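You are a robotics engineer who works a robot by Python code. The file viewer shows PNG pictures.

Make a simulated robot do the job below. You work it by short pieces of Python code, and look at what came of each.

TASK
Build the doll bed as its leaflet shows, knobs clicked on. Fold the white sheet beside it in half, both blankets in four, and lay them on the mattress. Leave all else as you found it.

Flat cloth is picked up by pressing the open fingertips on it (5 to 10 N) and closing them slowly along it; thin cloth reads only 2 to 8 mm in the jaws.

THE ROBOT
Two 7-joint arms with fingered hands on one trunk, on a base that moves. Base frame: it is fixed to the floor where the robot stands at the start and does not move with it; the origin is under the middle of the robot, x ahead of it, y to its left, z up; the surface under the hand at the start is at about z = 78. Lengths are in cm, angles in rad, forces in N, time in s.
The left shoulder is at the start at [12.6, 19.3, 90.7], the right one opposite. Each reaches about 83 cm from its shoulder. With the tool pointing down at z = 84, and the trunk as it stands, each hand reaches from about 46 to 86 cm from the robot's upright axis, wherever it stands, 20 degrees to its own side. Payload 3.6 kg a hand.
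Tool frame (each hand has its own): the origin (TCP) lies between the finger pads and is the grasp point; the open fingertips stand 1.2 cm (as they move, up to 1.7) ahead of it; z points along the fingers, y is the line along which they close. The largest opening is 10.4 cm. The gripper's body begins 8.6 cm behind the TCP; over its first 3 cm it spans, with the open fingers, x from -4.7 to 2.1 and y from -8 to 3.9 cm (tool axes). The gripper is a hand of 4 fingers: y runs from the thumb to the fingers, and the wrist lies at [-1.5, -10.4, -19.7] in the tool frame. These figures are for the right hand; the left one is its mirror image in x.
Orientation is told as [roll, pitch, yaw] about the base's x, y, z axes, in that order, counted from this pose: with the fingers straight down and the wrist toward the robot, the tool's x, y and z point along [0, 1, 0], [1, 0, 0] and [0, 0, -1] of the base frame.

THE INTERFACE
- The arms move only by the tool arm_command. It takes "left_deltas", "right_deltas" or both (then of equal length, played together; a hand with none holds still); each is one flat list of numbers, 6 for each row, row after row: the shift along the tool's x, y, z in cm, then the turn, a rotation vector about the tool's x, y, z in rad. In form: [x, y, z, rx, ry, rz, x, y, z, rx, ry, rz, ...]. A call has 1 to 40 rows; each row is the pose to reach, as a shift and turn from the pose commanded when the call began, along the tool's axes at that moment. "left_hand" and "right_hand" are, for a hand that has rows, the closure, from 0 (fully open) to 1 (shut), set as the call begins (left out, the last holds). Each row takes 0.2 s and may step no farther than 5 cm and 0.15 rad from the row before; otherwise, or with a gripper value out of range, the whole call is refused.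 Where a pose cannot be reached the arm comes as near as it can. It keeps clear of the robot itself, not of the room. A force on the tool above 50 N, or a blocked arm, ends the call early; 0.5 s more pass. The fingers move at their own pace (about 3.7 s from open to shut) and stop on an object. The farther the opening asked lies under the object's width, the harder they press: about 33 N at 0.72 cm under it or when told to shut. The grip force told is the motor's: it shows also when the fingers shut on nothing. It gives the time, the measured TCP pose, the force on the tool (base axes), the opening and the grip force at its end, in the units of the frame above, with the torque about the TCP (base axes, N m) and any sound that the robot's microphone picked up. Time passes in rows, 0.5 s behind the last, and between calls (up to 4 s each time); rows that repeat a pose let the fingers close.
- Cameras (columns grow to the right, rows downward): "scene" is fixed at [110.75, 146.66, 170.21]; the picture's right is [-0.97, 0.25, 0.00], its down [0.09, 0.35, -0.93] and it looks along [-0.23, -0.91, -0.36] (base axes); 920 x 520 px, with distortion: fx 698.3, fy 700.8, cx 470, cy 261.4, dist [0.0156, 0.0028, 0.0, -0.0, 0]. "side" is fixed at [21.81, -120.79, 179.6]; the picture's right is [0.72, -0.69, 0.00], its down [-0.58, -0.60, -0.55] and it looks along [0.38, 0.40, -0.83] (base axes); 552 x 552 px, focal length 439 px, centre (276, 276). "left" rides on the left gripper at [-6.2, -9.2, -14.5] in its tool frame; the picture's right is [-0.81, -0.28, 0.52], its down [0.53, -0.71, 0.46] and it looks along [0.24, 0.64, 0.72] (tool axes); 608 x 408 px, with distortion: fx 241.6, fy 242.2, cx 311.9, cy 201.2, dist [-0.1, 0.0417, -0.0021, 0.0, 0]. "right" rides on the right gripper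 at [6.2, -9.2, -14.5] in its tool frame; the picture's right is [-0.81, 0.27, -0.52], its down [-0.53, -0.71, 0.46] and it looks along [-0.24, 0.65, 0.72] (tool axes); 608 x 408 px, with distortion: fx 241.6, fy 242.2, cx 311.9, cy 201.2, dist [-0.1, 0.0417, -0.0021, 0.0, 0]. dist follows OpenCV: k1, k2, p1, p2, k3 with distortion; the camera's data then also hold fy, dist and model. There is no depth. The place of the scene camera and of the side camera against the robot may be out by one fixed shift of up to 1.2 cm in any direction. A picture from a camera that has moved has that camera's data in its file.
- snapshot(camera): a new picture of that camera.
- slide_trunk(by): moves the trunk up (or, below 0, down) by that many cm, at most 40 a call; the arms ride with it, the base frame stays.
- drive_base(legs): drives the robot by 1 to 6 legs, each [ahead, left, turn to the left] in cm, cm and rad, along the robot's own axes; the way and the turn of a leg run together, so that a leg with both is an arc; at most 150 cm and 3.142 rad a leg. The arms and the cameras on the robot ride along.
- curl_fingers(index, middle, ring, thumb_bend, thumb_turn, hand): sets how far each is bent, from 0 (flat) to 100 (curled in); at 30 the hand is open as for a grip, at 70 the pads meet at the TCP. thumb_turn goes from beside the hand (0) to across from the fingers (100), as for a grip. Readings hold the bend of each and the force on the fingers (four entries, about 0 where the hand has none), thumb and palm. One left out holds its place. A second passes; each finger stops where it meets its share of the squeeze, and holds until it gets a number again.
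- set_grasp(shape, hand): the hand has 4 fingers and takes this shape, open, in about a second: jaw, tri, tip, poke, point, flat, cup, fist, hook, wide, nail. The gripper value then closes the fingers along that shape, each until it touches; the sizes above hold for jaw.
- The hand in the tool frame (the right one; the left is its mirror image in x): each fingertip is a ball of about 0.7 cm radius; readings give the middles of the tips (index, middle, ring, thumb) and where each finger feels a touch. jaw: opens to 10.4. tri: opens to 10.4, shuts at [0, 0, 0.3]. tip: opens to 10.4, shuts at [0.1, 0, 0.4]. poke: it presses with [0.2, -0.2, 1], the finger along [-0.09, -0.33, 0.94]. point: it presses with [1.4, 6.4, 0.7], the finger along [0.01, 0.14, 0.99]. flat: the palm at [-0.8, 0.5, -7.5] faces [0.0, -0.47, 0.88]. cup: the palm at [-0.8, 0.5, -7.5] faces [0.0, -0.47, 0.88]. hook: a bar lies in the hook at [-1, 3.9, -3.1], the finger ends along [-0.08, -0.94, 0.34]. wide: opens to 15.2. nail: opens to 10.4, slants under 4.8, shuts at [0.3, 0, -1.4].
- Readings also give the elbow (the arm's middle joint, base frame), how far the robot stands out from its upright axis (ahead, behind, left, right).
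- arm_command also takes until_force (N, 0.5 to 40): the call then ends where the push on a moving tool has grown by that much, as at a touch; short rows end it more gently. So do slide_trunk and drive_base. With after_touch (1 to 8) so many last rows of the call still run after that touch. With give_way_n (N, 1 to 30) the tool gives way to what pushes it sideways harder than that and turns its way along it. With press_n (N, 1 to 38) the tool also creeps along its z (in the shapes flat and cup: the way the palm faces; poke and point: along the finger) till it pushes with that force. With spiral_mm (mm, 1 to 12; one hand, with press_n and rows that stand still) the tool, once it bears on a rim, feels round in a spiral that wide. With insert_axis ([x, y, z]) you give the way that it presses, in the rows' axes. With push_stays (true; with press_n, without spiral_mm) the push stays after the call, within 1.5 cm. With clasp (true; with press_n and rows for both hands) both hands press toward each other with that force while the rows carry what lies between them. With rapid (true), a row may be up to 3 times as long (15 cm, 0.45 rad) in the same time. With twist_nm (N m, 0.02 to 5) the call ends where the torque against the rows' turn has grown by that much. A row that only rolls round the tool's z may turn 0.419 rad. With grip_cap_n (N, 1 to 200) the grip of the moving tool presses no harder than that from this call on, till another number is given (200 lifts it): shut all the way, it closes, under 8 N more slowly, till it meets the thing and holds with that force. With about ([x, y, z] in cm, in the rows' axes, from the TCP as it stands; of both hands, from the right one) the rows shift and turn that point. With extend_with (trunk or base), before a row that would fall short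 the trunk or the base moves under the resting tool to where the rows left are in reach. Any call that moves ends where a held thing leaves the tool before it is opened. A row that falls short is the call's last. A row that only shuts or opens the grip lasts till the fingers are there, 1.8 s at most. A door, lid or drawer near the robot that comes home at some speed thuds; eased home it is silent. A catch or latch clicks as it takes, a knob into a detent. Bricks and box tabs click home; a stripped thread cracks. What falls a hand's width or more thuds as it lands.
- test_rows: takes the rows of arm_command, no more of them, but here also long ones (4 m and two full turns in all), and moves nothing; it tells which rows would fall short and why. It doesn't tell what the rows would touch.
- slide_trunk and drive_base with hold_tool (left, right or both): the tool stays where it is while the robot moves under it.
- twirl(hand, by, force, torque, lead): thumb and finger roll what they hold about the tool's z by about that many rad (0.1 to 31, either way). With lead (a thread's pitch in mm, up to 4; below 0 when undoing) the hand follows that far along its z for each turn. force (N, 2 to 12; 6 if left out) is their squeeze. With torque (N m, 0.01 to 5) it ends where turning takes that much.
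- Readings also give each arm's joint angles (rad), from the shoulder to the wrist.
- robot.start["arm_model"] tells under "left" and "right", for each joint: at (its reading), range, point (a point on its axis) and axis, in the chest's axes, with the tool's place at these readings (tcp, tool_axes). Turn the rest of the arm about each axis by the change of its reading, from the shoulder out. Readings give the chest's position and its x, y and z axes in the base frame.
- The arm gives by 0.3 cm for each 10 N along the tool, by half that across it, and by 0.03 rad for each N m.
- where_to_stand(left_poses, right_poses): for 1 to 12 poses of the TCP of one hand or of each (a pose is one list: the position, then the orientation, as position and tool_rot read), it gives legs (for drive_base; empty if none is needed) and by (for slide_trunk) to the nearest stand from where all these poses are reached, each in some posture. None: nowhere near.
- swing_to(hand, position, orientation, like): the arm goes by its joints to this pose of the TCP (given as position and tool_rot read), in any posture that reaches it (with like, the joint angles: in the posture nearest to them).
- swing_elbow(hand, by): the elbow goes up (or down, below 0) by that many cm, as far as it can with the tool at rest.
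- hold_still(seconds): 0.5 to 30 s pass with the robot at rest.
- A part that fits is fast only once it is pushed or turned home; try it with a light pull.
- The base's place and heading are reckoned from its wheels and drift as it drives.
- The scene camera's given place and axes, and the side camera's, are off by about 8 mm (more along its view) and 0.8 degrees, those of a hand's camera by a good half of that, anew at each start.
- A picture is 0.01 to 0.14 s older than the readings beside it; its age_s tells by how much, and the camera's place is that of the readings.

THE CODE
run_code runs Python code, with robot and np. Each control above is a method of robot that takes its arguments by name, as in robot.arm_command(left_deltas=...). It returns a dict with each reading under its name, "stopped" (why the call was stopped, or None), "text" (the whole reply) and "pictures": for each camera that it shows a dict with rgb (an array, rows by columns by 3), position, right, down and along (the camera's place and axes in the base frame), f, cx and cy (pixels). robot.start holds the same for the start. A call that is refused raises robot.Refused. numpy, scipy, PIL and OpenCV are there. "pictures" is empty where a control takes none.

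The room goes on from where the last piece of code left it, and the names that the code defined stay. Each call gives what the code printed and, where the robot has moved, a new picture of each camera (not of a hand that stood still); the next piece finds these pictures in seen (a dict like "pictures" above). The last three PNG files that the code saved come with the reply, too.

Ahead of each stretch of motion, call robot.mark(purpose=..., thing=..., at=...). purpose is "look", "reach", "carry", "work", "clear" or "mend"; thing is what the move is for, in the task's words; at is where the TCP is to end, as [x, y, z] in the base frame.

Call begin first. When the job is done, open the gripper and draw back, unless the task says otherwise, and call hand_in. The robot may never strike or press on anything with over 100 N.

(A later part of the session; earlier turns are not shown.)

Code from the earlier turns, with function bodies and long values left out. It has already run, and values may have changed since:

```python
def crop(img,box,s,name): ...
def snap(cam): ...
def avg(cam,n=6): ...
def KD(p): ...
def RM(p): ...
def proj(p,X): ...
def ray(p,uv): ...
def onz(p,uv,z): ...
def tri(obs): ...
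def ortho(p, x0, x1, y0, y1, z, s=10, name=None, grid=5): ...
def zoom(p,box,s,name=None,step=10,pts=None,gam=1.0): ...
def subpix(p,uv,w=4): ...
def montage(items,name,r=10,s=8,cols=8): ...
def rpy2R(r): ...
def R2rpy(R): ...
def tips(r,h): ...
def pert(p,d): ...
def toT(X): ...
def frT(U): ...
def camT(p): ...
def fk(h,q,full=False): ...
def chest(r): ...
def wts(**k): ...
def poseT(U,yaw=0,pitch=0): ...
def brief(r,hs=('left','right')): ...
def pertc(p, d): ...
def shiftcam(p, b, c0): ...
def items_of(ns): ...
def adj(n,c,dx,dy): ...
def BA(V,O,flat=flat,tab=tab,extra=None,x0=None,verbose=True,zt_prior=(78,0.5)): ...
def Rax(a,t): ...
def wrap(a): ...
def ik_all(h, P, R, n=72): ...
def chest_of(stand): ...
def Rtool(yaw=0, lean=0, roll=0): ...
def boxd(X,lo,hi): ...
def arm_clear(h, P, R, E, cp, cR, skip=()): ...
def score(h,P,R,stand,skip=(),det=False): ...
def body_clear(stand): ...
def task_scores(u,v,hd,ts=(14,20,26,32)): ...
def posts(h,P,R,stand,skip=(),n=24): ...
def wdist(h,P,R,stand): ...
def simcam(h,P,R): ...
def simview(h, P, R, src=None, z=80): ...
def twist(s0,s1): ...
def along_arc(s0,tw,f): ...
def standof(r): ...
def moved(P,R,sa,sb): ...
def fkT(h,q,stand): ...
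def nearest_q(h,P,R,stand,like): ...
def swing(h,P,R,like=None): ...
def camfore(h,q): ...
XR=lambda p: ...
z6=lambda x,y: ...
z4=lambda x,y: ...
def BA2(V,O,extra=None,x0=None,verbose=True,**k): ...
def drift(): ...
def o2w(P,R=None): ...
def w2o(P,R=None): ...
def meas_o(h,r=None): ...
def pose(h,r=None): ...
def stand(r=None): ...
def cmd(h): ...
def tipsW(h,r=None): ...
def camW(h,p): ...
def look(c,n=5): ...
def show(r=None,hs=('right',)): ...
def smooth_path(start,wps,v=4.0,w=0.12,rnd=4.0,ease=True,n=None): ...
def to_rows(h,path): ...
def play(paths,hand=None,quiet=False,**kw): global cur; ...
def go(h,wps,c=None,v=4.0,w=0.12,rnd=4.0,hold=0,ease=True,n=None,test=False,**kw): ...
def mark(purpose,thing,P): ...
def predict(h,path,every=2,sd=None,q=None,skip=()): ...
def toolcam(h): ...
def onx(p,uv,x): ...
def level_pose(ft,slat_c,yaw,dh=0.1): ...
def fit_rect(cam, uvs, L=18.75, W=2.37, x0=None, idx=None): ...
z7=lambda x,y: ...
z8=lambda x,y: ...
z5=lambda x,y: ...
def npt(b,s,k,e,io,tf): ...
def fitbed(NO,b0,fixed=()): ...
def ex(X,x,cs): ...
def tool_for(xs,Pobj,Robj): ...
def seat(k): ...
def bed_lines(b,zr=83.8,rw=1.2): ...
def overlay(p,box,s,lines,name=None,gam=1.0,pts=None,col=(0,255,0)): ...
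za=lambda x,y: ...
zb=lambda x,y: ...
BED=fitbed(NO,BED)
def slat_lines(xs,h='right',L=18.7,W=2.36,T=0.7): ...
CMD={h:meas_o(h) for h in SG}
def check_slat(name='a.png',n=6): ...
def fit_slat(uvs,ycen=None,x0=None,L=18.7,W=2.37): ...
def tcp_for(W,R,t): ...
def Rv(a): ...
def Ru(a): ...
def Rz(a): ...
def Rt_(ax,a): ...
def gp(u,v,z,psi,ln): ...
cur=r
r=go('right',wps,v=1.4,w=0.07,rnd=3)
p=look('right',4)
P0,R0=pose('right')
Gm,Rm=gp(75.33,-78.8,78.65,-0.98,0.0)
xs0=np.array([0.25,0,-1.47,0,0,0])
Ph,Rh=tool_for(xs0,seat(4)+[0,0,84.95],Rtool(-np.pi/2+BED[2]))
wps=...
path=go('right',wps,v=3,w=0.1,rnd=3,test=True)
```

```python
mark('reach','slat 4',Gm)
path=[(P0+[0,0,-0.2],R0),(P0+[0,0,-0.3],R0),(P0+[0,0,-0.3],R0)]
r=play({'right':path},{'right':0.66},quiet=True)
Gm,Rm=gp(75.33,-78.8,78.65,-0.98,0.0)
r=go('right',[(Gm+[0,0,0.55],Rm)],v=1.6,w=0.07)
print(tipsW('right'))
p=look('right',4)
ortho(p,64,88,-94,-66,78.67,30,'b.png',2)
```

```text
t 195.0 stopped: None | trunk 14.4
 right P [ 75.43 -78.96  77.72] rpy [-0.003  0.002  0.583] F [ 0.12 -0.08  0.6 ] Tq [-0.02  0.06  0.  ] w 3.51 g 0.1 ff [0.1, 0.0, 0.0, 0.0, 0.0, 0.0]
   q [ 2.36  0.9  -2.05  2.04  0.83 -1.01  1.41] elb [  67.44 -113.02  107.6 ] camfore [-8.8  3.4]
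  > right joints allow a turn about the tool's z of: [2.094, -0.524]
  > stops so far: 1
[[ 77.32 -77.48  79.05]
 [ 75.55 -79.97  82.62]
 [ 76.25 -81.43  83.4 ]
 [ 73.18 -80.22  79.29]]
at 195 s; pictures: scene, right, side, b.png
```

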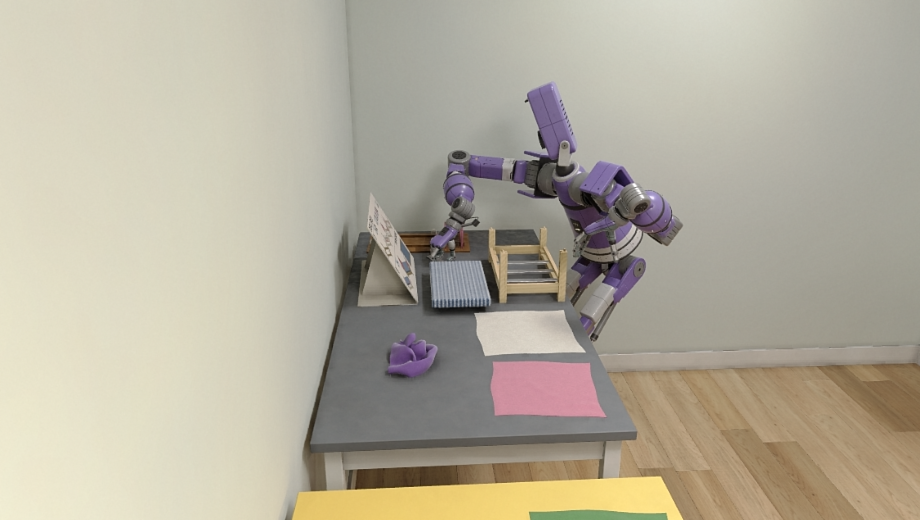

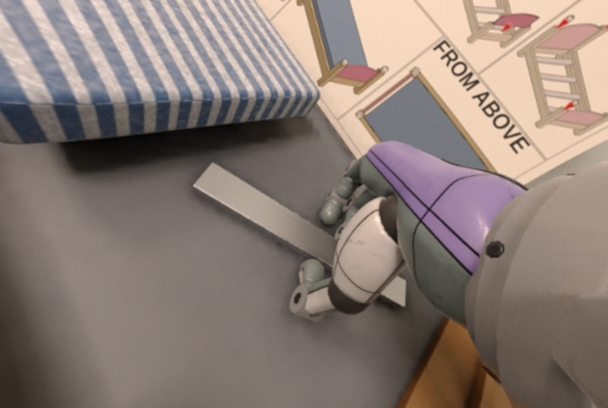

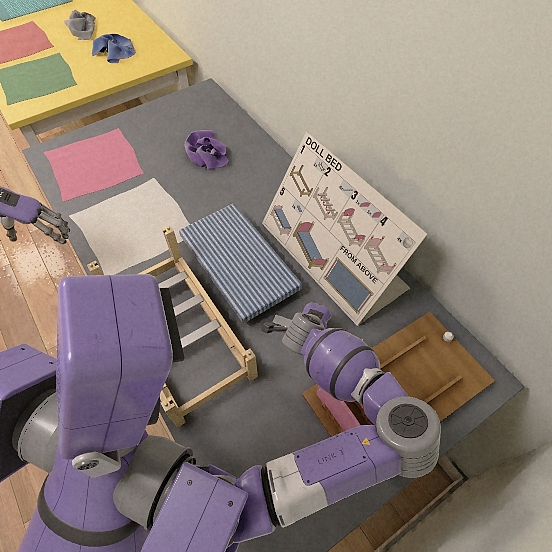

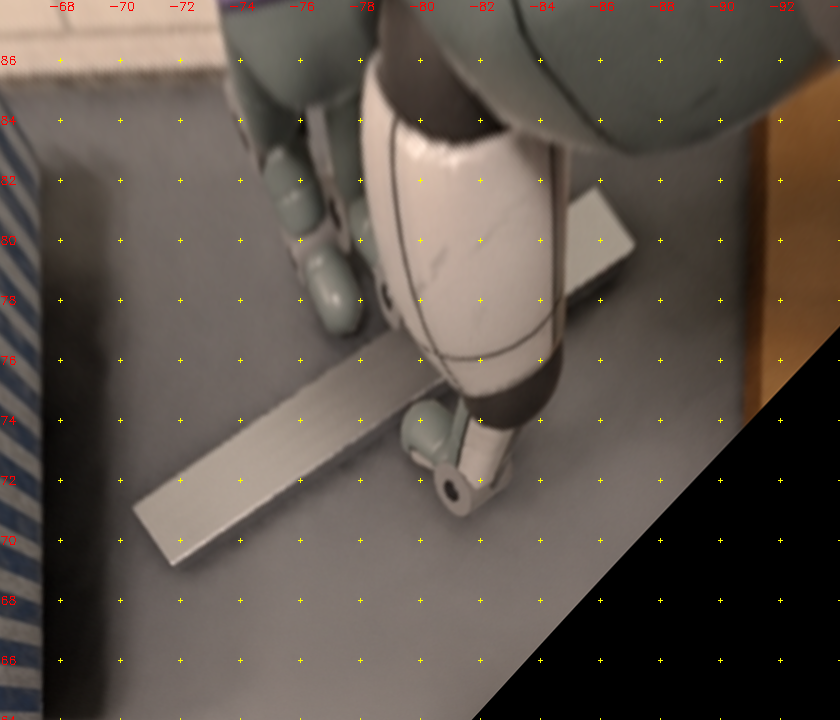

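```python
CMD['right']=meas_o('right')
Gm,Rm=gp(75.46,-78.78,78.65,-0.966,0.0)
r=go('right',[(Gm+[0,0,-0.3],Rm)],v=0.25,ease=False,until_force=3)
P,R=cmd('right')
r=play({'right':[(P,R)]*7},{'right':1.0},press_n=3,grip_cap_n=5)
print(tipsW('right'))
CMD['right']=meas_o('right'); P,R=pose('right')
mark('carry','slat 4',P+[0,0,4])
r=go('right',[(P+[0,0,3.5],R)],v=0.7)
p=look('right',8)
zoom(p,(180,150,230,200),16,'a.png',step=5)
zoom(p,(375,265,425,315),16,'b.png',step=5)
```

```text
t 196.4 stopped: stopped in row 4 (right hand): the force on the tool changed by as much as was asked; the commanded pose now lies on the row's line, as far along as the tool got | trunk 14.4
 right P [ 75.67 -78.92  77.33] rpy [ 0.002 -0.005  0.607] F [-0.23  0.16  1.9 ] Tq [-0.03  0.04  0.01] w 3.57 g 0.0 ff [1.6, 0.0, 0.0, 0.0, 0.0, 0.0]
   q [ 2.35  0.91 -2.05  2.02  0.81 -0.98  1.38] elb [  67.47 -113.22  107.3 ] camfore [-8.8  3.5]
  > right_touch: [[0.46, 1.99, -0.71], -, -, -]
  > right joints allow a turn about the tool's z of: [2.094, -0.524]
  > stops so far: 1
  > stopped in row 4 (right hand): the force on the tool changed by as much as was asked; the commanded pose now lies on the row's line, as far along as the tool got
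t 198.9 stopped: None | trunk 14.4
 right P [ 75.6  -78.88  77.31] rpy [ 0.002 -0.005  0.599] F [-0.69 -0.12  2.7 ] Tq [0.01 0.05 0.03] w 1.92 g 4.9 ff [7.7, 0.1, 0.1, 0.1, 6.5, 0.1]
   q [ 2.34  0.91 -2.05  2.03  0.81 -0.98  1.4 ] elb [  67.46 -113.12  107.2 ] camfore [-8.8  3.4]
  > left_mean force: [0.13, 0.01, 0.19]
  > right_mean force: [-0.78, 0.13, 3.18]
  > right_touch: [[0.16, 1.2, -1.09], -, -, [0.2, -1.3, -1.34]]
  > right joints allow a turn about the tool's z of: [2.094, -0.524]
  > stops so far: 1
[[ 76.84 -77.64  78.72]
 [ 75.79 -79.68  82.99]
 [ 76.49 -81.34  83.69]
 [ 73.99 -79.8   78.79]]
t 200.5 stopped: None | trunk 14.4
 right P [ 75.59 -78.92  80.72] rpy [ 0.002 -0.005  0.599] F [-0.03  0.2   0.  ] Tq [-0.03  0.02 -0.02] w 1.89 g 5.2 ff [4.8, 0.1, 0.1, 0.0, 5.3, 0.1]
   q [ 2.41  0.93 -2.01  2.05  0.91 -1.03  1.33] elb [  67.18 -113.88  108.6 ] camfore [-8.6  3.9]
  > right_touch: [[0.25, 1.17, -1.27], -, -, [0.17, -1.25, -1.21]]
  > right joints allow a turn about the tool's z of: [2.094, -3.665]
  > stops so far: 1
at 201 s; pictures: scene, right, side, a.png, b.png
```

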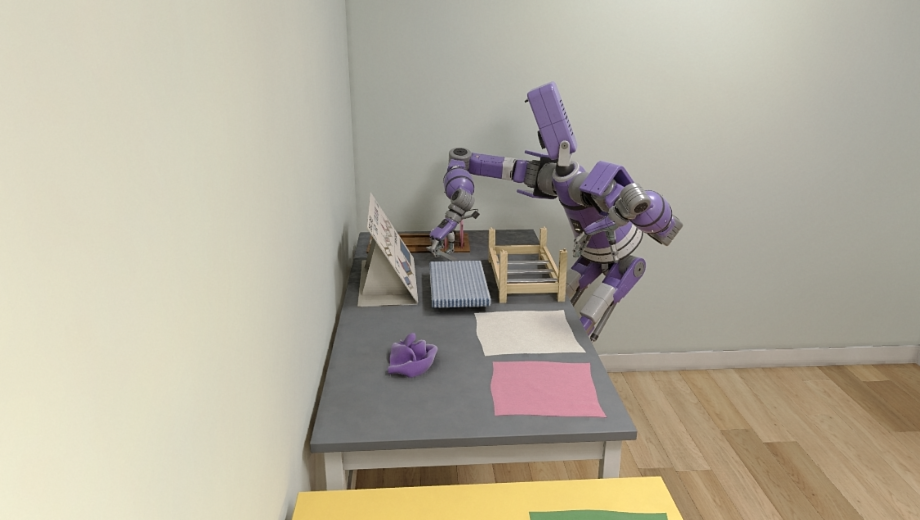

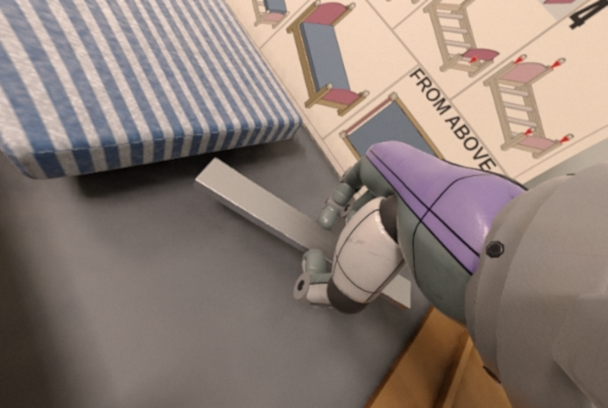

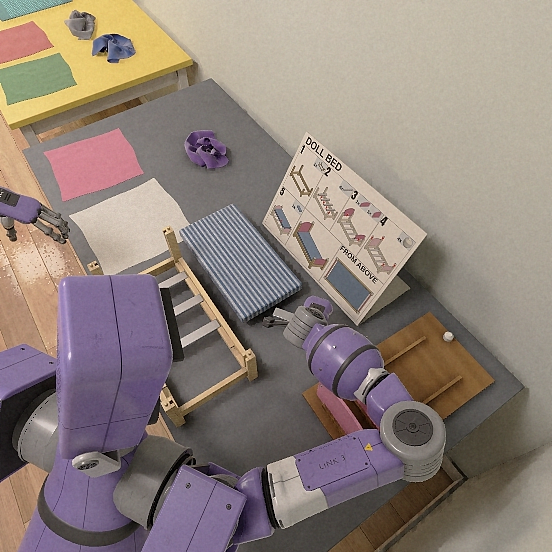

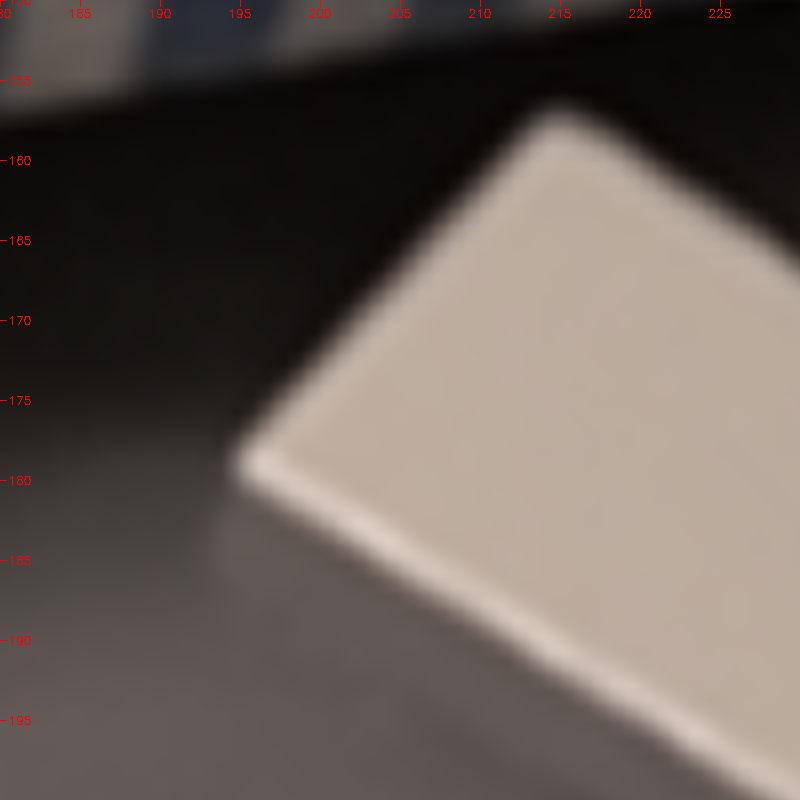

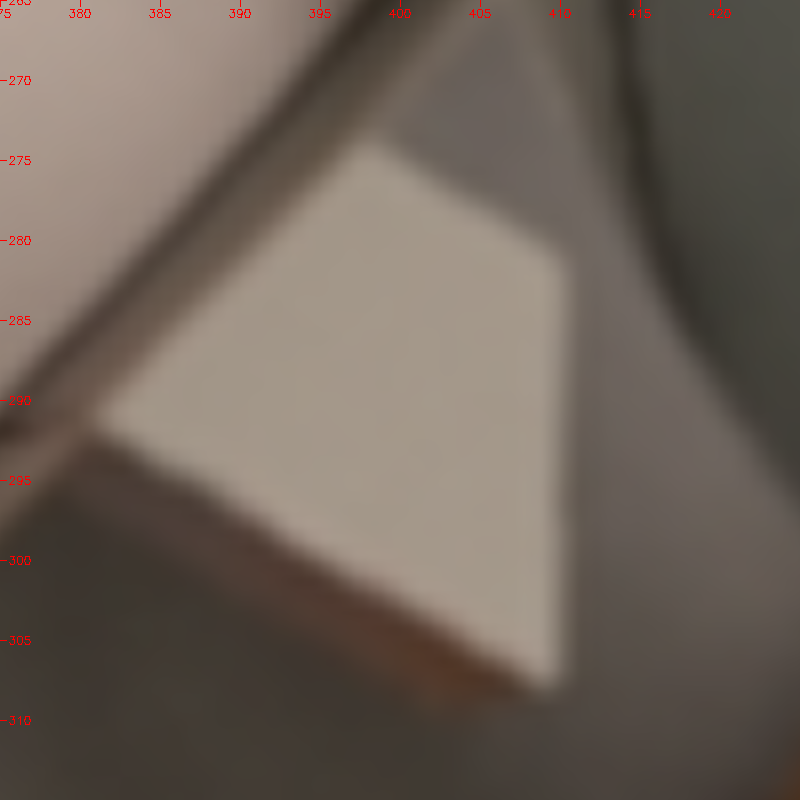

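```python
xs=fit_slat([(214.7,156.0),(194.3,179.4),(410.0,308.8),(410.7,281.3)],-0.04,xs0)
print(stand())
```

```text
[ 0.19 -0.04 -1.61] [ 0.38  0.39 -0.28] [ 0.3 -0.1 -0.4  0.1 -0.  -1.3  0.1  1.4  0.1]
(np.float64(19.419207712327328), np.float64(-93.85595665580185), np.float64(0.5593467757209997), 14.36)
at 201 s; pictures: none, as the robot has not moved
```

```python
S0=stand()
def sd(t,s=None): 
    s=S0 if s is None else s
    return (s[0],s[1],s[2],t)
poses={'n4+90':((47.9,-74.8,81.5),Rtool(np.pi/2)),
'hb y0':((67.2,-102.2,89.5),Rtool(0)),'hb ypi':((67.2,-102.2,89.5),Rtool(np.pi)),
'hb top+90':((47.7,-43.3,106),Rtool(np.pi/2)),'hb low+90':((47.7,-43.3,94),Rtool(np.pi/2)),
'fb ypi':((73.7,-102.2,84.5),Rtool(np.pi)),'fb y0':((73.7,-102.2,84.5),Rtool(0)),
'fb top+90':((47.7,-80.5,97.5),Rtool(np.pi/2)),'fb low+90':((47.7,-80.5,89.5),Rtool(np.pi/2)),
'fb top-90':((47.7,-80.5,97.5),Rtool(-np.pi/2)),'fb low-90':((47.7,-80.5,89.5),Rtool(-np.pi/2)),
'kfar':((102.3,-100.2,80),Rtool(0.3)),'kfar l':((102.3,-100.2,80),Rtool(0.3,0.25)),
'FR pi':((37.7,-80.5,92),Rtool(np.pi)),'FR -2.2':((37.7,-80.5,92),Rtool(-2.2))}
for t in (15,20,24,28,32,36):
    c=chest_of(sd(t))
    print(t,np.round(c[0],1),{k:round(float(wdist('right',np.array(P,float),R,sd(t))),1) for k,(P,R) in poses.items()})
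print(score('right',np.array(poses['n4+90'][0]),poses['n4+90'][1],sd(28),det=True))
```

```text
15 [ 25.8 -89.9 107. ] {'n4+90': 23.8, 'hb y0': 19.7, 'hb ypi': 40.6, 'hb top+90': 56.5, 'hb low+90': 53.5, 'fb ypi': 47.0, 'fb y0': 25.9, 'fb top+90': 21.8, 'fb low+90': 18.9, 'fb top-90': 38.1, 'fb low-90': 36.5, 'kfar': 55.7, 'kfar l': 51.6, 'FR pi': 29.0, 'FR -2.2': 35.0}
20 [ 24.8 -90.5 112. ] {'n4+90': 26.3, 'hb y0': 20.5, 'hb ypi': 41.6, 'hb top+90': 55.7, 'hb low+90': 53.8, 'fb ypi': 48.5, 'fb y0': 27.7, 'fb top+90': 20.6, 'fb low+90': 19.7, 'fb top-90': 37.7, 'fb low-90': 37.2, 'kfar': 57.4, 'kfar l': 53.7, 'FR pi': 29.4, 'FR -2.2': 35.3}
24 [ 23.7 -91.2 116. ] {'n4+90': 29.0, 'hb y0': 22.3, 'hb ypi': 43.1, 'hb top+90': 55.6, 'hb low+90': 54.6, 'fb ypi': 50.3, 'fb y0': 30.0, 'fb top+90': 20.9, 'fb low+90': 21.7, 'fb top-90': 38.1, 'fb low-90': 38.5, 'kfar': 59.4, 'kfar l': 55.9, 'FR pi': 30.6, 'FR -2.2': 36.3}
28 [ 22.6 -91.9 120. ] {'n4+90': 32.2, 'hb y0': 24.8, 'hb ypi': 44.9, 'hb top+90': 55.9, 'hb low+90': 55.8, 'fb ypi': 52.4, 'fb y0': 32.8, 'fb top+90': 22.1, 'fb low+90': 24.2, 'fb top-90': 39.1, 'fb low-90': 40.3, 'kfar': 61.6, 'kfar l': 58.4, 'FR pi': 32.3, 'FR -2.2': 37.8}
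32 [ 21.5 -92.6 124. ] {'n4+90': 35.6, 'hb y0': 27.7, 'hb ypi': 47.1, 'hb top+90': 56.5, 'hb low+90': 57.3, 'fb ypi': 54.8, 'fb y0': 35.8, 'fb top+90': 24.0, 'fb low+90': 27.2, 'fb top-90': 40.5, 'fb low-90': 42.4, 'kfar': 64.1, 'kfar l': 61.1, 'FR pi': 34.5, 'FR -2.2': 39.7}
36 [ 20.4 -93.3 128. ] {'n4+90': 39.2, 'hb y0': 31.0, 'hb ypi': 49.6, 'hb top+90': 57.4, 'hb low+90': 59.0, 'fb ypi': 57.5, 'fb y0': 39.1, 'fb top+90': 26.6, 'fb low+90': 30.6, 'fb top-90': 42.3, 'fb low-90': 44.9, 'kfar': 66.8, 'kfar l': 64.0, 'FR pi': 37.1, 'FR -2.2': 41.9}
(np.float64(3.4194594347794975), array([ 1.96,  0.5 , -2.28,  2.21,  0.34, -0.71,  1.35]), (np.float64(3.4194594347794975), np.float64(9.439464444269392), array([  65.38, -103.2 ,  117.37])))
at 201 s; pictures: none, as the robot has not moved
```

```python
def sim(start,wps,t,q,every=3,v=3,w=0.12,rnd=4,s=None,skip=()):
    path=smooth_path((np.array(start[0],float),start[1]),[(np.array(P,float),R) for P,R in wps],v=v,w=w,rnd=rnd)
    return predict('right',path,every=every,sd=sd(t,s),q=q,skip=skip)
P0,R0=pose('right')
qn=np.array(cur['right_joint angles'])
t=24
st0=(P0+[0,0,9.6],R0)
q=nearest_q('right',st0[0],st0[1],sd(t),qn); print(q)
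Ph,Rh=tool_for(xs,seat(4)+[0,0,84.95],Rtool(np.pi/2+BED[2]))
out=sim(st0,[((66,-72,92),Rtool(1.0)),((52,-69,91.5),Rh),(Ph+[0,0.5,4],Rh),(Ph+[0,0,-2],Rh)],t,q if not isinstance(q,tuple) else q[0])
print(out)
```

```text
[ 2.3   0.86 -2.06  1.95  0.95 -0.96  1.32]
0 [ 75.21 -78.65  90.39] [ 2.29  0.85 -2.05  1.95  0.95 -0.96  1.31] elb [  65.71 -113.37  119.28] room 12.0 self 13.1 dq 0.01 cam [-8.6  4. ]
3 [ 69.87 -74.79  91.32] [ 2.3   0.78 -2.03  2.02  0.98 -0.92  1.23] elb [  66.03 -111.04  120.04] room 11.9 self 12.2 dq 0.04 cam [-8.3  4.6]
6 [ 62.26 -71.2   91.87] [ 2.33  0.67 -2.02  2.1   1.02 -0.83  1.11] elb [  66.14 -107.85  121.11] room 10.3 self 11.0 dq 0.04 cam [-7.8  5.4]
9 [ 53.81 -69.39  91.56] [ 2.33  0.56 -2.02  2.19  1.03 -0.73  0.97] elb [  65.97 -104.4   121.68] room 10.4 self 9.7 dq 0.05 cam [-7.2  6.1]
12 [ 48.48 -73.49  87.88] [ 2.16  0.61 -2.    2.38  0.76 -0.86  1.09] elb [  66.67 -105.57  117.07] room 7.4 self 9.6 dq 0.11 cam [-7.7  5.5]
15 [ 47.85 -74.75  81.81] [ 1.99  0.61 -2.08  2.34  0.52 -0.86  1.14] elb [  66.6  -105.75  112.28] room 3.5 self 10.5 dq 0.05 cam [-7.9  5.2]
16 [ 47.85 -74.79  81.34] [ 1.98  0.61 -2.08  2.34  0.5  -0.85  1.14] elb [  66.57 -105.76  111.92] room 3.1 self 10.5 dq 0.02 cam [-7.9  5.1]
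[ 1.98  0.61 -2.08  2.34  0.5  -0.85  1.14]
at 201 s; pictures: none, as the robot has not moved
```

```python
q=out
Y=Rtool
print('to hb')
q1=sim((Ph+[0,0,-2],Rh),[((48,-73,93),Y(np.pi/2)),((62,-82,99),Y(2.1)),((67.2,-102.2,98),Y(np.pi)),((67.2,-102.2,89.5),Y(np.pi))],t,q)
print('hb to bed')
q2=sim(((67.2,-102.2,89.5),Y(np.pi)),[((67.2,-102.2,98),Y(np.pi)),((66,-80,104),Y(2.5)),((52,-52,107),Y(np.pi/2)),((47.7,-43.3,107),Y(np.pi/2)),((47.7,-43.3,94),Y(np.pi/2))],t,q1)
print('to fb')
q3=sim(((47.7,-43.3,94),Y(np.pi/2)),[((47.7,-44,101),Y(np.pi/2)),((66,-80,99),Y(2.4)),((73.7,-102.2,95),Y(np.pi)),((73.7,-102.2,84.5),Y(np.pi))],t,q2)
print('fb to bed')
q4=sim(((73.7,-102.2,84.5),Y(np.pi)),[((73.7,-102.2,94),Y(np.pi)),((68,-85,100),Y(3.7)),((52,-78,99),Y(1.5*np.pi)),((47.7,-80.5,98),Y(1.5*np.pi)),((47.7,-80.5,89.5),Y(1.5*np.pi))],t,q3)
```

```text
to hb
0 [ 47.86 -74.74  81.64] [ 1.99  0.61 -2.08  2.34  0.51 -0.85  1.14] elb [  66.59 -105.74  112.14] room 3.4 self 10.5 dq 0.01 cam [-7.9  5.2]
3 [ 47.91 -74.07  86.05] [ 2.11  0.61 -2.02  2.39  0.68 -0.87  1.11] elb [  66.72 -105.53  115.54] room 6.2 self 9.9 dq 0.08 cam [-7.8  5.3]
6 [ 49.16 -73.75  93.45] [ 2.32  0.67 -1.93  2.39  1.07 -0.81  0.9 ] elb [  66.13 -107.53  121.2 ] room 11.9 self 8.8 dq 0.15 cam [-6.9  6.5]
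9 [ 55.99 -78.14  96.42] [ 2.32  0.95 -1.85  2.24  1.7  -0.79 -0.07] elb [  64.89 -116.04  119.89] room 10.5 self 12.0 dq 0.32 cam [-1.7  9.3]
12 [ 62.15 -82.87  98.92] [ 2.28  1.06 -1.74  2.    2.12 -1.06 -0.77] elb [  63.81 -119.3   118.74] room 7.2 self 15.3 dq 0.19 cam [3.6 8.8]
15 [ 63.95 -89.57  98.63] [ 2.27  1.15 -1.75  1.9   2.28 -1.34 -1.26] elb [  62.69 -121.69  118.11] room 4.8 self 16.1 dq 0.15 cam [6.7 6.7]
18 [ 65.68 -96.3   98.29] [ 2.22  1.21 -1.7   1.81  2.28 -1.65 -1.64] elb [  61.89 -123.2   117.17] room 3.3 self 16.6 dq 0.12 cam [8.  5.1]
21 [  67.18 -102.11   96.83] [ 2.14  1.26 -1.64  1.76  2.19 -1.88 -1.98] elb [  61.15 -124.41  116.07] room 2.1 self 17.0 dq 0.10 cam [7.5 5.8]
24 [  67.2  -102.2    90.69] [ 2.04  1.25 -1.71  1.75  2.11 -1.75 -2.07] elb [  61.3  -124.21  114.61] room 2.3 self 17.0 dq 0.07 cam [6.6 6.8]
26 [  67.2 -102.2   89.5] [ 1.99  1.25 -1.68  1.75  2.08 -1.73 -2.08] elb [  61.34 -124.12  114.03] room 2.4 self 16.9 dq 0.01 cam [6.5 6.9]
hb to bed
0 [  67.2  -102.2    89.72] [ 2.    1.25 -1.69  1.75  2.09 -1.73 -2.08] elb [  61.33 -124.14  114.14] room 2.4 self 16.9 dq 0.01 cam [6.5 6.9]
3 [  67.2  -102.2    93.08] [ 2.06  1.26 -1.66  1.76  2.13 -1.8  -2.03] elb [  61.18 -124.39  115.03] room 2.1 self 17.0 dq 0.07 cam [7.  6.4]
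6 [ 67.07 -99.87  98.63] [ 2.08  1.21 -1.51  1.75  2.22 -1.88 -1.85] elb [  61.92 -123.26  115.74] room 3.2 self 16.7 dq 0.10 cam [8.1 4.9]
9 [ 66.62 -91.48 100.9 ] [ 2.16  1.06 -1.56  1.7   2.29 -1.69 -1.55] elb [  64.12 -118.93  117.28] room 7.6 self 15.2 dq 0.10 cam [8.3 4.5]
12 [ 66.17 -83.08 103.17] [ 2.21  0.89 -1.56  1.63  2.3  -1.51 -1.26] elb [  65.61 -114.05  118.79] room 12.4 self 13.3 dq 0.10 cam [7.7 5.5]
15 [ 63.55 -75.1  104.53] [ 2.25  0.74 -1.57  1.64  2.23 -1.28 -0.91] elb [  66.18 -109.66  120.14] room 16.8 self 11.7 dq 0.12 cam [5.7 7.6]
18 [ 59.67 -67.34 105.36] [ 2.31  0.57 -1.62  1.67  2.09 -1.06 -0.48] elb [  65.85 -104.55  122.28] room 21.6 self 9.7 dq 0.15 cam [2.3 9.2]
21 [ 55.8  -59.59 106.19] [ 2.42  0.34 -1.72  1.61  1.94 -0.89 -0.03] elb [ 63.61 -98.04 125.79] room 25.5 self 7.3 dq 0.15 cam [-1.3  9.4]
24 [ 51.92 -51.83 106.96] [ 2.52  0.06 -1.81  1.43  1.85 -0.84  0.37] elb [ 58.75 -90.67 128.71] room 22.4 self 4.9 dq 0.12 cam [-4.   8.6]
27 [ 48.14 -44.2  106.82] [ 2.44 -0.24 -1.75  1.04  1.87 -0.91  0.28] elb [ 53.39 -83.35 126.07] room 20.8 self 0.9 dq 0.14 cam [-3.1  8.9]
30 [ 47.7 -43.3  99.6] [ 2.34 -0.27 -1.86  1.06  1.8  -0.79  0.34] elb [ 53.49 -82.16 122.84] room 14.1 self 1.3 dq 0.04 cam [-4.   8.6]
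33 [ 47.7 -43.3  94.9] [ 2.26 -0.28 -1.92  1.07  1.72 -0.71  0.39] elb [ 53.75 -81.73 120.49] room 9.9 self 1.3 dq 0.02 cam [-4.4  8.4]
35 [ 47.7 -43.3  94. ] [ 2.25 -0.28 -1.93  1.07  1.71 -0.7   0.39] elb [ 53.76 -81.64 120.  ] room 9.2 self 1.2 dq 0.00 cam [-4.5  8.3]
to fb
0 [ 47.7  -43.32  94.24] [ 2.25 -0.28 -1.93  1.07  1.71 -0.7   0.39] elb [ 53.78 -81.68 120.15] room 9.4 self 1.3 dq 0.00 cam [-4.5  8.3]
3 [ 47.7  -43.68  97.82] [ 2.32 -0.26 -1.89  1.1   1.77 -0.75  0.38] elb [ 53.89 -82.3  122.29] room 12.6 self 1.6 dq 0.03 cam [-4.3  8.5]
6 [ 49.75 -48.03 100.78] [ 2.38 -0.08 -1.84  1.29  1.81 -0.76  0.27] elb [ 57.55 -86.47 124.48] room 15.6 self 3.0 dq 0.12 cam [-3.6  8.7]
9 [ 53.73 -55.87 100.34] [ 2.34  0.21 -1.8   1.54  1.88 -0.77 -0.01] elb [ 62.79 -93.86 123.55] room 18.5 self 5.6 dq 0.11 cam [-2.   9.3]
12 [ 57.72 -63.7   99.91] [ 2.25  0.47 -1.71  1.67  1.97 -0.9  -0.36] elb [  65.78 -101.28  120.76] room 21.0 self 8.5 dq 0.12 cam [0.6 9.5]
15 [ 61.7  -71.54  99.47] [ 2.21  0.69 -1.67  1.72  2.12 -1.05 -0.74] elb [  66.46 -107.89  119.15] room 18.5 self 11.0 dq 0.12 cam [3.4 8.8]
18 [ 65.66 -79.39  99.01] [ 2.14  0.86 -1.59  1.68  2.2  -1.28 -1.08] elb [  65.97 -113.15  117.23] room 13.4 self 13.0 dq 0.11 cam [6.1 7.3]
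21 [ 68.62 -87.55  97.64] [ 2.13  0.98 -1.62  1.61  2.26 -1.52 -1.48] elb [  65.01 -116.71  116.69] room 9.8 self 14.4 dq 0.13 cam [7.7 5.5]
24 [ 71.46 -95.75  96.16] [ 2.11  1.07 -1.63  1.51  2.22 -1.77 -1.86] elb [  64.06 -119.23  116.01] room 7.3 self 15.3 dq 0.13 cam [7.7 5.5]
27 [  73.7  -102.2    93.13] [ 2.03  1.12 -1.63  1.43  2.08 -1.91 -2.2 ] elb [  63.35 -120.74  114.75] room 5.8 self 15.9 dq 0.07 cam [6.4 7. ]
30 [  73.7  -102.2    86.66] [ 1.97  1.09 -1.74  1.39  2.06 -1.76 -2.3 ] elb [  63.68 -119.96  113.27] room 6.5 self 15.6 dq 0.04 cam [5.3 7.9]
33 [  73.7 -102.2   84.5] [ 1.9   1.08 -1.71  1.36  2.03 -1.73 -2.32] elb [  63.74 -119.62  112.16] room 6.1 self 15.4 dq 0.01 cam [5. 8.]
fb to bed
0 [  73.7  -102.2    84.79] [ 1.91  1.08 -1.71  1.37  2.04 -1.74 -2.31] elb [  63.73 -119.67  112.31] room 6.4 self 15.5 dq 0.01 cam [5. 8.]
3 [  73.7  -102.2    89.16] [ 2.    1.11 -1.71  1.41  2.07 -1.82 -2.26] elb [  63.52 -120.36  113.97] room 6.1 self 15.7 dq 0.05 cam [5.7 7.5]
6 [ 72.61 -98.9   95.15] [ 2.13  1.04 -1.69  1.46  2.13 -1.92 -2.19] elb [  64.35 -118.52  116.2 ] room 8.0 self 15.1 dq 0.06 cam [6.5 6.9]
9 [ 69.97 -90.95  97.92] [ 2.19  0.81 -1.71  1.47  2.18 -1.96 -2.21] elb [  66.18 -111.67  118.1 ] room 14.8 self 12.5 dq 0.08 cam [6.5 6.9]
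12 [ 66.6  -84.39  99.91] [ 2.23  0.59 -1.72  1.44  2.2  -2.   -2.29] elb [  66.33 -104.79  119.85] room 19.3 self 9.8 dq 0.05 cam [6.1 7.2]
15 [ 61.03 -81.95  99.56] [ 2.26  0.47 -1.73  1.62  2.18 -1.99 -2.38] elb [  65.78 -101.26  120.72] room 17.3 self 8.5 dq 0.05 cam [5.5 7.7]
18 [ 55.46 -79.51  99.22] [ 2.25  0.32 -1.69  1.74  2.14 -2.01 -2.46] elb [ 64.56 -96.64 120.91] room 17.0 self 6.6 dq 0.05 cam [5. 8.]
21 [ 49.17 -79.65  98.33] [ 2.24  0.21 -1.67  1.91  2.15 -1.95 -2.41] elb [ 63.25 -93.42 120.96] room 17.7 self 5.4 dq 0.10 cam [5.2 7.9]
24 [ 47.7  -80.5   92.12] [ 2.11  0.19 -1.74  1.96  2.02 -1.87 -2.36] elb [ 63.49 -92.75 116.68] room 11.4 self 5.2 dq 0.05 cam [5.3 7.8]
27 [ 47.7 -80.5  89.5] [ 2.06  0.19 -1.77  1.95  1.95 -1.85 -2.36] elb [ 63.46 -92.6  114.83] room 9.1 self 5.3 dq 0.01 cam [5.2 7.9]
at 201 s; pictures: none, as the robot has not moved
```

```python
mark('carry','slat 4',Ph)
r=robot.slide_trunk(by=10); cur=r; show(hs=('right','left'))
CMD['right']=meas_o('right'); CMD['left']=meas_o('left')
wps=[(np.array([66,-72,92.]),Rtool(1.0)),(np.array([52,-69.5,91.5]),Rh),(Ph+[0,0.8,4.5],Rh),(Ph+[0,0.3,2.5],Rh)]
path=go('right',wps,v=3,rnd=4,test=True); predict('right',path,every=3)
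```

```text
t 202.3 stopped: None | trunk 23.7
 right P [ 75.57 -78.89  90.56] rpy [ 0.002 -0.002  0.606] F [-0.41  0.03  0.4 ] Tq [-0.03  0.   -0.02] w 1.98 g 5.2 ff [5.5, 0.1, 0.0, 0.0, 5.6, 0.1]
   q [ 1.59  0.89 -1.1   1.99  0.79 -1.37  0.95] elb [  64.65 -114.52  105.6 ] camfore [-6.   7.3]
 left P [ 30.44 -30.96 107.52] rpy [-0.    -0.002 -0.614] F [0.18 0.13 0.2 ] Tq [-0.02  0.04 -0.02] w 10.38 g 0.0 ff [0.0, 0.0, 0.1, 0.0, 0.0, 0.0]
   q [ 1.43  1.25 -0.16  1.3   1.8  -2.01 -1.04] elb [  8.49 -42.74 110.7 ] camfore [9.2 2.4]
  > right_touch: [[0.11, 1.09, -1.12], -, -, [0.17, -1.24, -1.43]]
  > stops so far: 1
15 every row is in reach
right fingertips at the last pose, as now bent (base frame): [[34.3, -81.7, 87.3], [35.0, -83.8, 91.6], [36.7, -84.3, 92.3], [33.8, -85.1, 87.4]]
0 [ 75.14 -78.58  90.62] [ 1.58  0.87 -1.12  1.96  0.8  -1.36  0.95] elb [  64.46 -114.39  105.83] room 8.3 self 13.5 dq 0.03 cam [-6.   7.3]
3 [ 69.45 -74.48  91.48] [ 1.63  0.79 -1.18  2.03  0.85 -1.34  0.87] elb [  65.09 -111.84  106.01] room 8.1 self 12.7 dq 0.03 cam [-5.5  7.7]
6 [ 61.74 -71.24  91.85] [ 1.69  0.71 -1.27  2.12  0.93 -1.28  0.75] elb [  65.61 -109.23  106.61] room 8.7 self 11.8 dq 0.04 cam [-5.  8.]
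9 [ 53.27 -69.73  91.55] [ 1.73  0.63 -1.35  2.21  1.   -1.2   0.62] elb [  65.8  -106.45  106.86] room 8.9 self 10.9 dq 0.05 cam [-4.4  8.4]
12 [ 48.06 -73.83  87.74] [ 1.58  0.68 -1.4   2.41  0.81 -1.23  0.7 ] elb [  64.59 -108.71  103.41] room 5.6 self 9.7 dq 0.08 cam [-4.8  8.2]
14 [ 47.85 -74.49  85.84] [ 1.53  0.7  -1.43  2.41  0.75 -1.21  0.69] elb [  64.03 -109.7   102.28] room 4.6 self 10.2 dq 0.02 cam [-4.8  8.1]
at 202 s; pictures: scene, right, left, side
```

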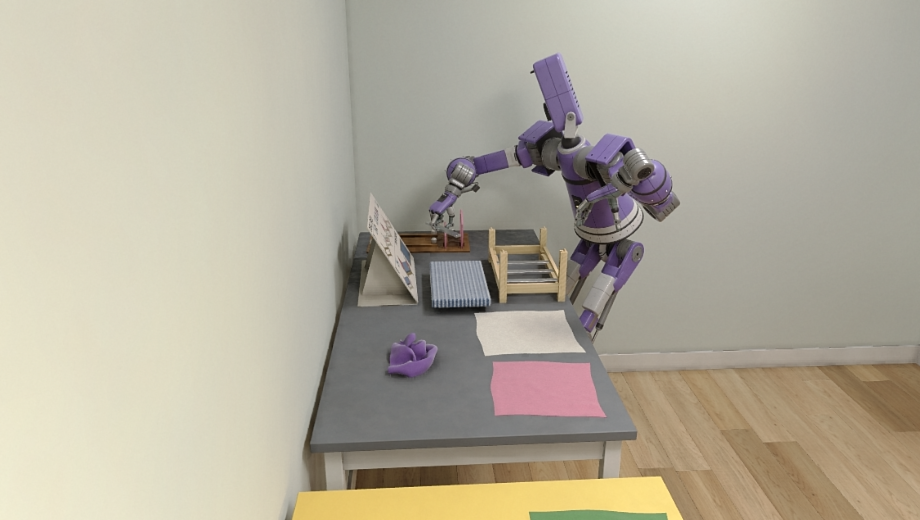

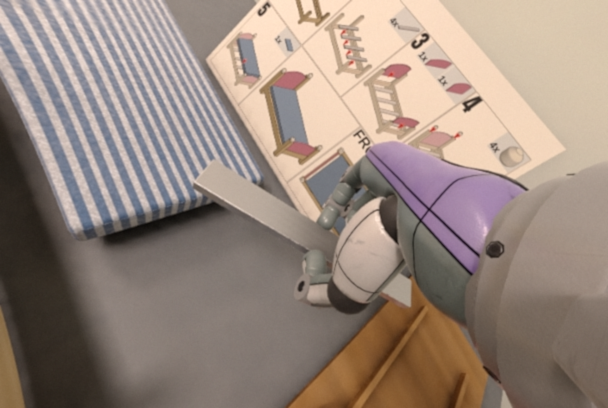

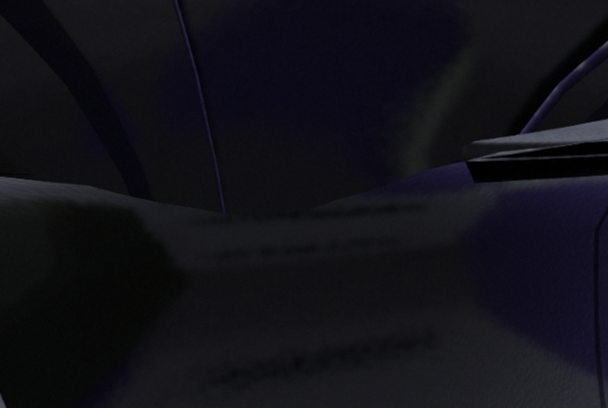

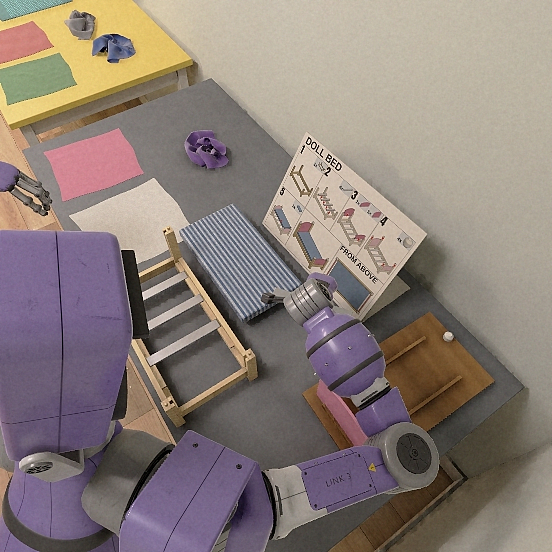

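```python
r=robot.swing_elbow(hand='right',by=12); cur=r; show()
CMD['right']=meas_o('right')
r=go('right',wps,v=3,rnd=4)
p=look('right',8)
zoom(p,(180,150,230,200),12,'a.png',step=5)
zoom(p,(375,265,425,315),12,'b.png',step=5)
ortho(p,35,61,-84,-68,84.05,40,'c.png',1)
```

```text
t 203.9 stopped: None | trunk 23.9
 right P [ 75.58 -78.89  90.65] rpy [ 0.002 -0.005  0.606] F [0.28 0.15 0.5 ] Tq [-0.05  0.08  0.  ] w 1.98 g 4.5 ff [5.5, 0.1, 0.1, 0.1, 5.6, 0.1]
   q [ 2.23  0.92 -1.91  1.99  0.93 -1.04  1.25] elb [  66.03 -114.28  117.1 ] camfore [-8.3  4.6]
  > right_touch: [[0.12, 1.17, -1.18], -, -, [0.22, -1.26, -1.39]]
  > stops so far: 1
t 207.2 stopped: None | trunk 23.7
 right P [ 47.89 -74.44  85.85] rpy [-0.007 -0.002  1.56 ] F [ 0.31 -0.05  0.1 ] Tq [-0.02  0.05  0.02] w 1.98 g 5.5 ff [5.5, 0.0, 0.0, 0.0, 5.7, 0.0]
   q [ 2.08  0.65 -1.95  2.44  0.68 -0.94  1.07] elb [  67.25 -106.05  113.3 ] camfore [-7.6  5.6]
  > right_touch: [[0.15, 1.07, -1.07], -, -, [0.18, -1.3, -1.39]]
  > right joints allow a turn about the tool's z of: [1.745, -0.524]
  > stops so far: 1
at 207 s; pictures: scene, right, side, a.png, b.png, c.png
```

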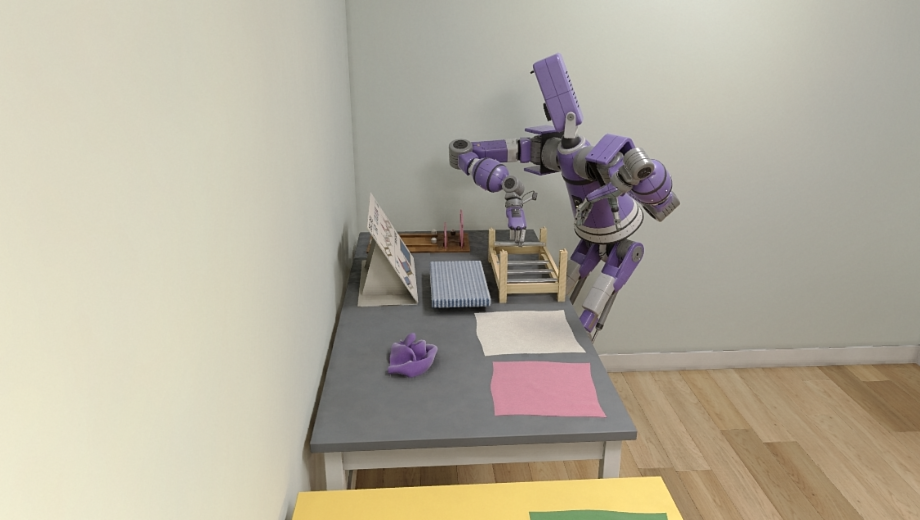

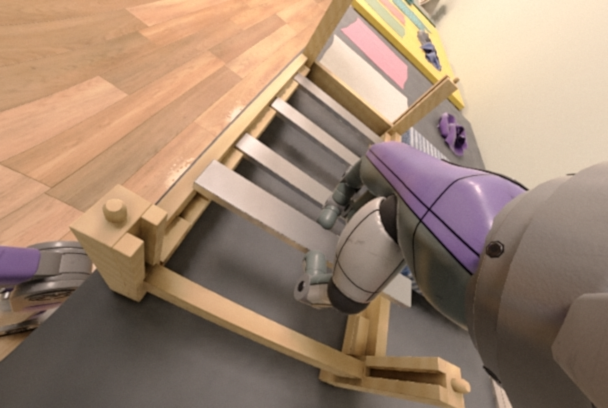

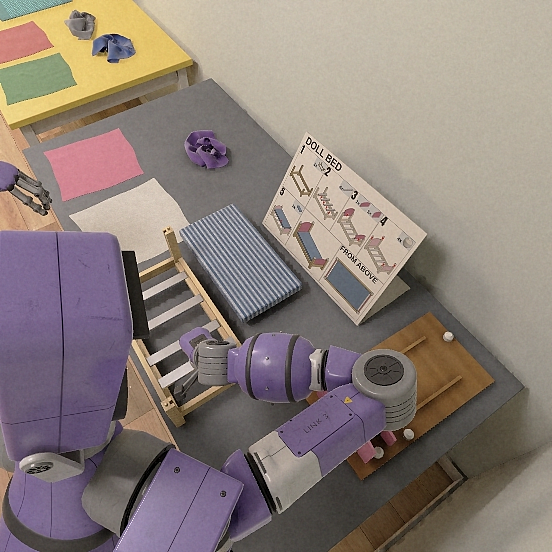

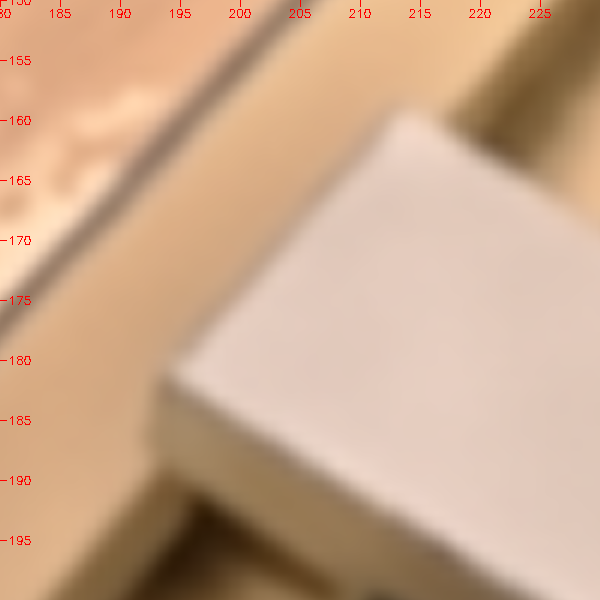

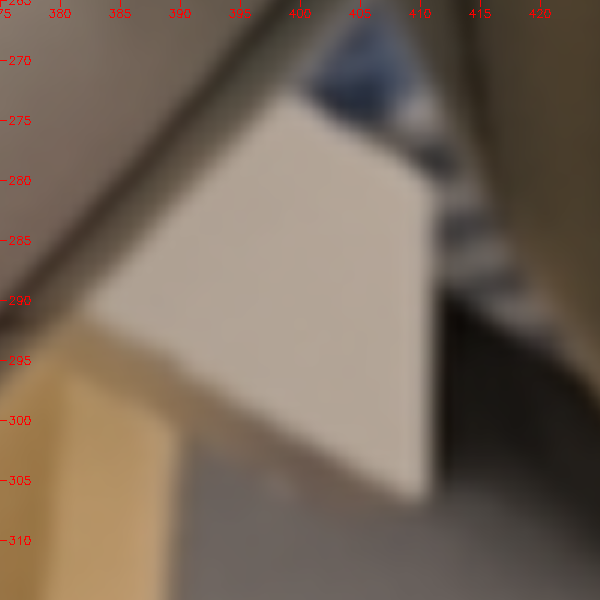

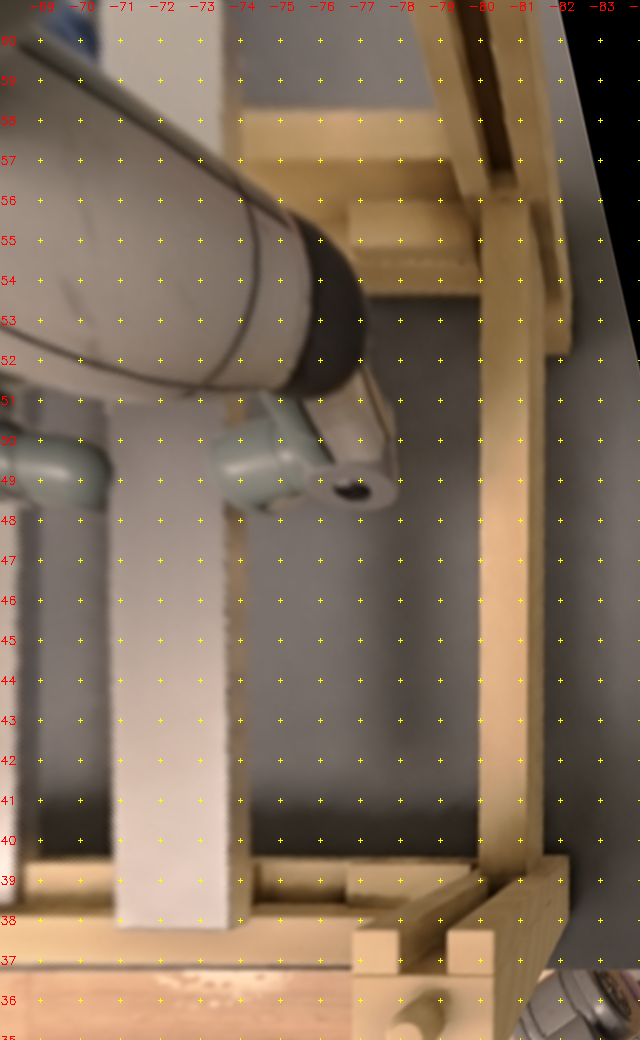

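```python
PICS={} if 'PICS' not in globals() else PICS
PICS['n4a']=p
xs=fit_slat([(213.6,158.1),(193.5,181.2),(410.6,307.2),(411.4,280.4)],-0.06,xs)
Ph,Rh=tool_for(xs,seat(4)+[-0.12,0,84.95],Rtool(np.pi/2+BED[2]))
CMD['right']=meas_o('right')
r=go('right',[(Ph,Rh)],v=0.7)
check_slat()
```

```text
[ 0.19 -0.01 -1.55] [ 0.75 -0.37 -0.69] [ 0.1 -0.7 -0.4  0.7  0.7 -0.  -0.6  0.5  1.2]
t 208.5 stopped: None | trunk 23.7
 right P [ 47.7  -74.83  83.44] rpy [ 0.009 -0.01   1.562] F [0.39 0.07 0.  ] Tq [-0.02  0.06  0.01] w 1.98 g 5.3 ff [5.5, 0.0, 0.1, 0.1, 5.7, 0.0]
   q [ 2.01  0.67 -2.    2.41  0.58 -0.91  1.08] elb [  67.14 -106.58  111.5 ] camfore [-7.7  5.5]
  > right_touch: [[0.16, 1.1, -1.18], -, -, [0.27, -1.25, -1.38]]
  > right joints allow a turn about the tool's z of: [1.745, -0.698]
  > stops so far: 1
slat top corners [[ 38.17 -73.71  85.01]
 [ 38.17 -76.07  85.02]
 [ 56.87 -76.    84.98]
 [ 56.87 -73.64  84.97]]
at 209 s; pictures: scene, right, side, a.png
```

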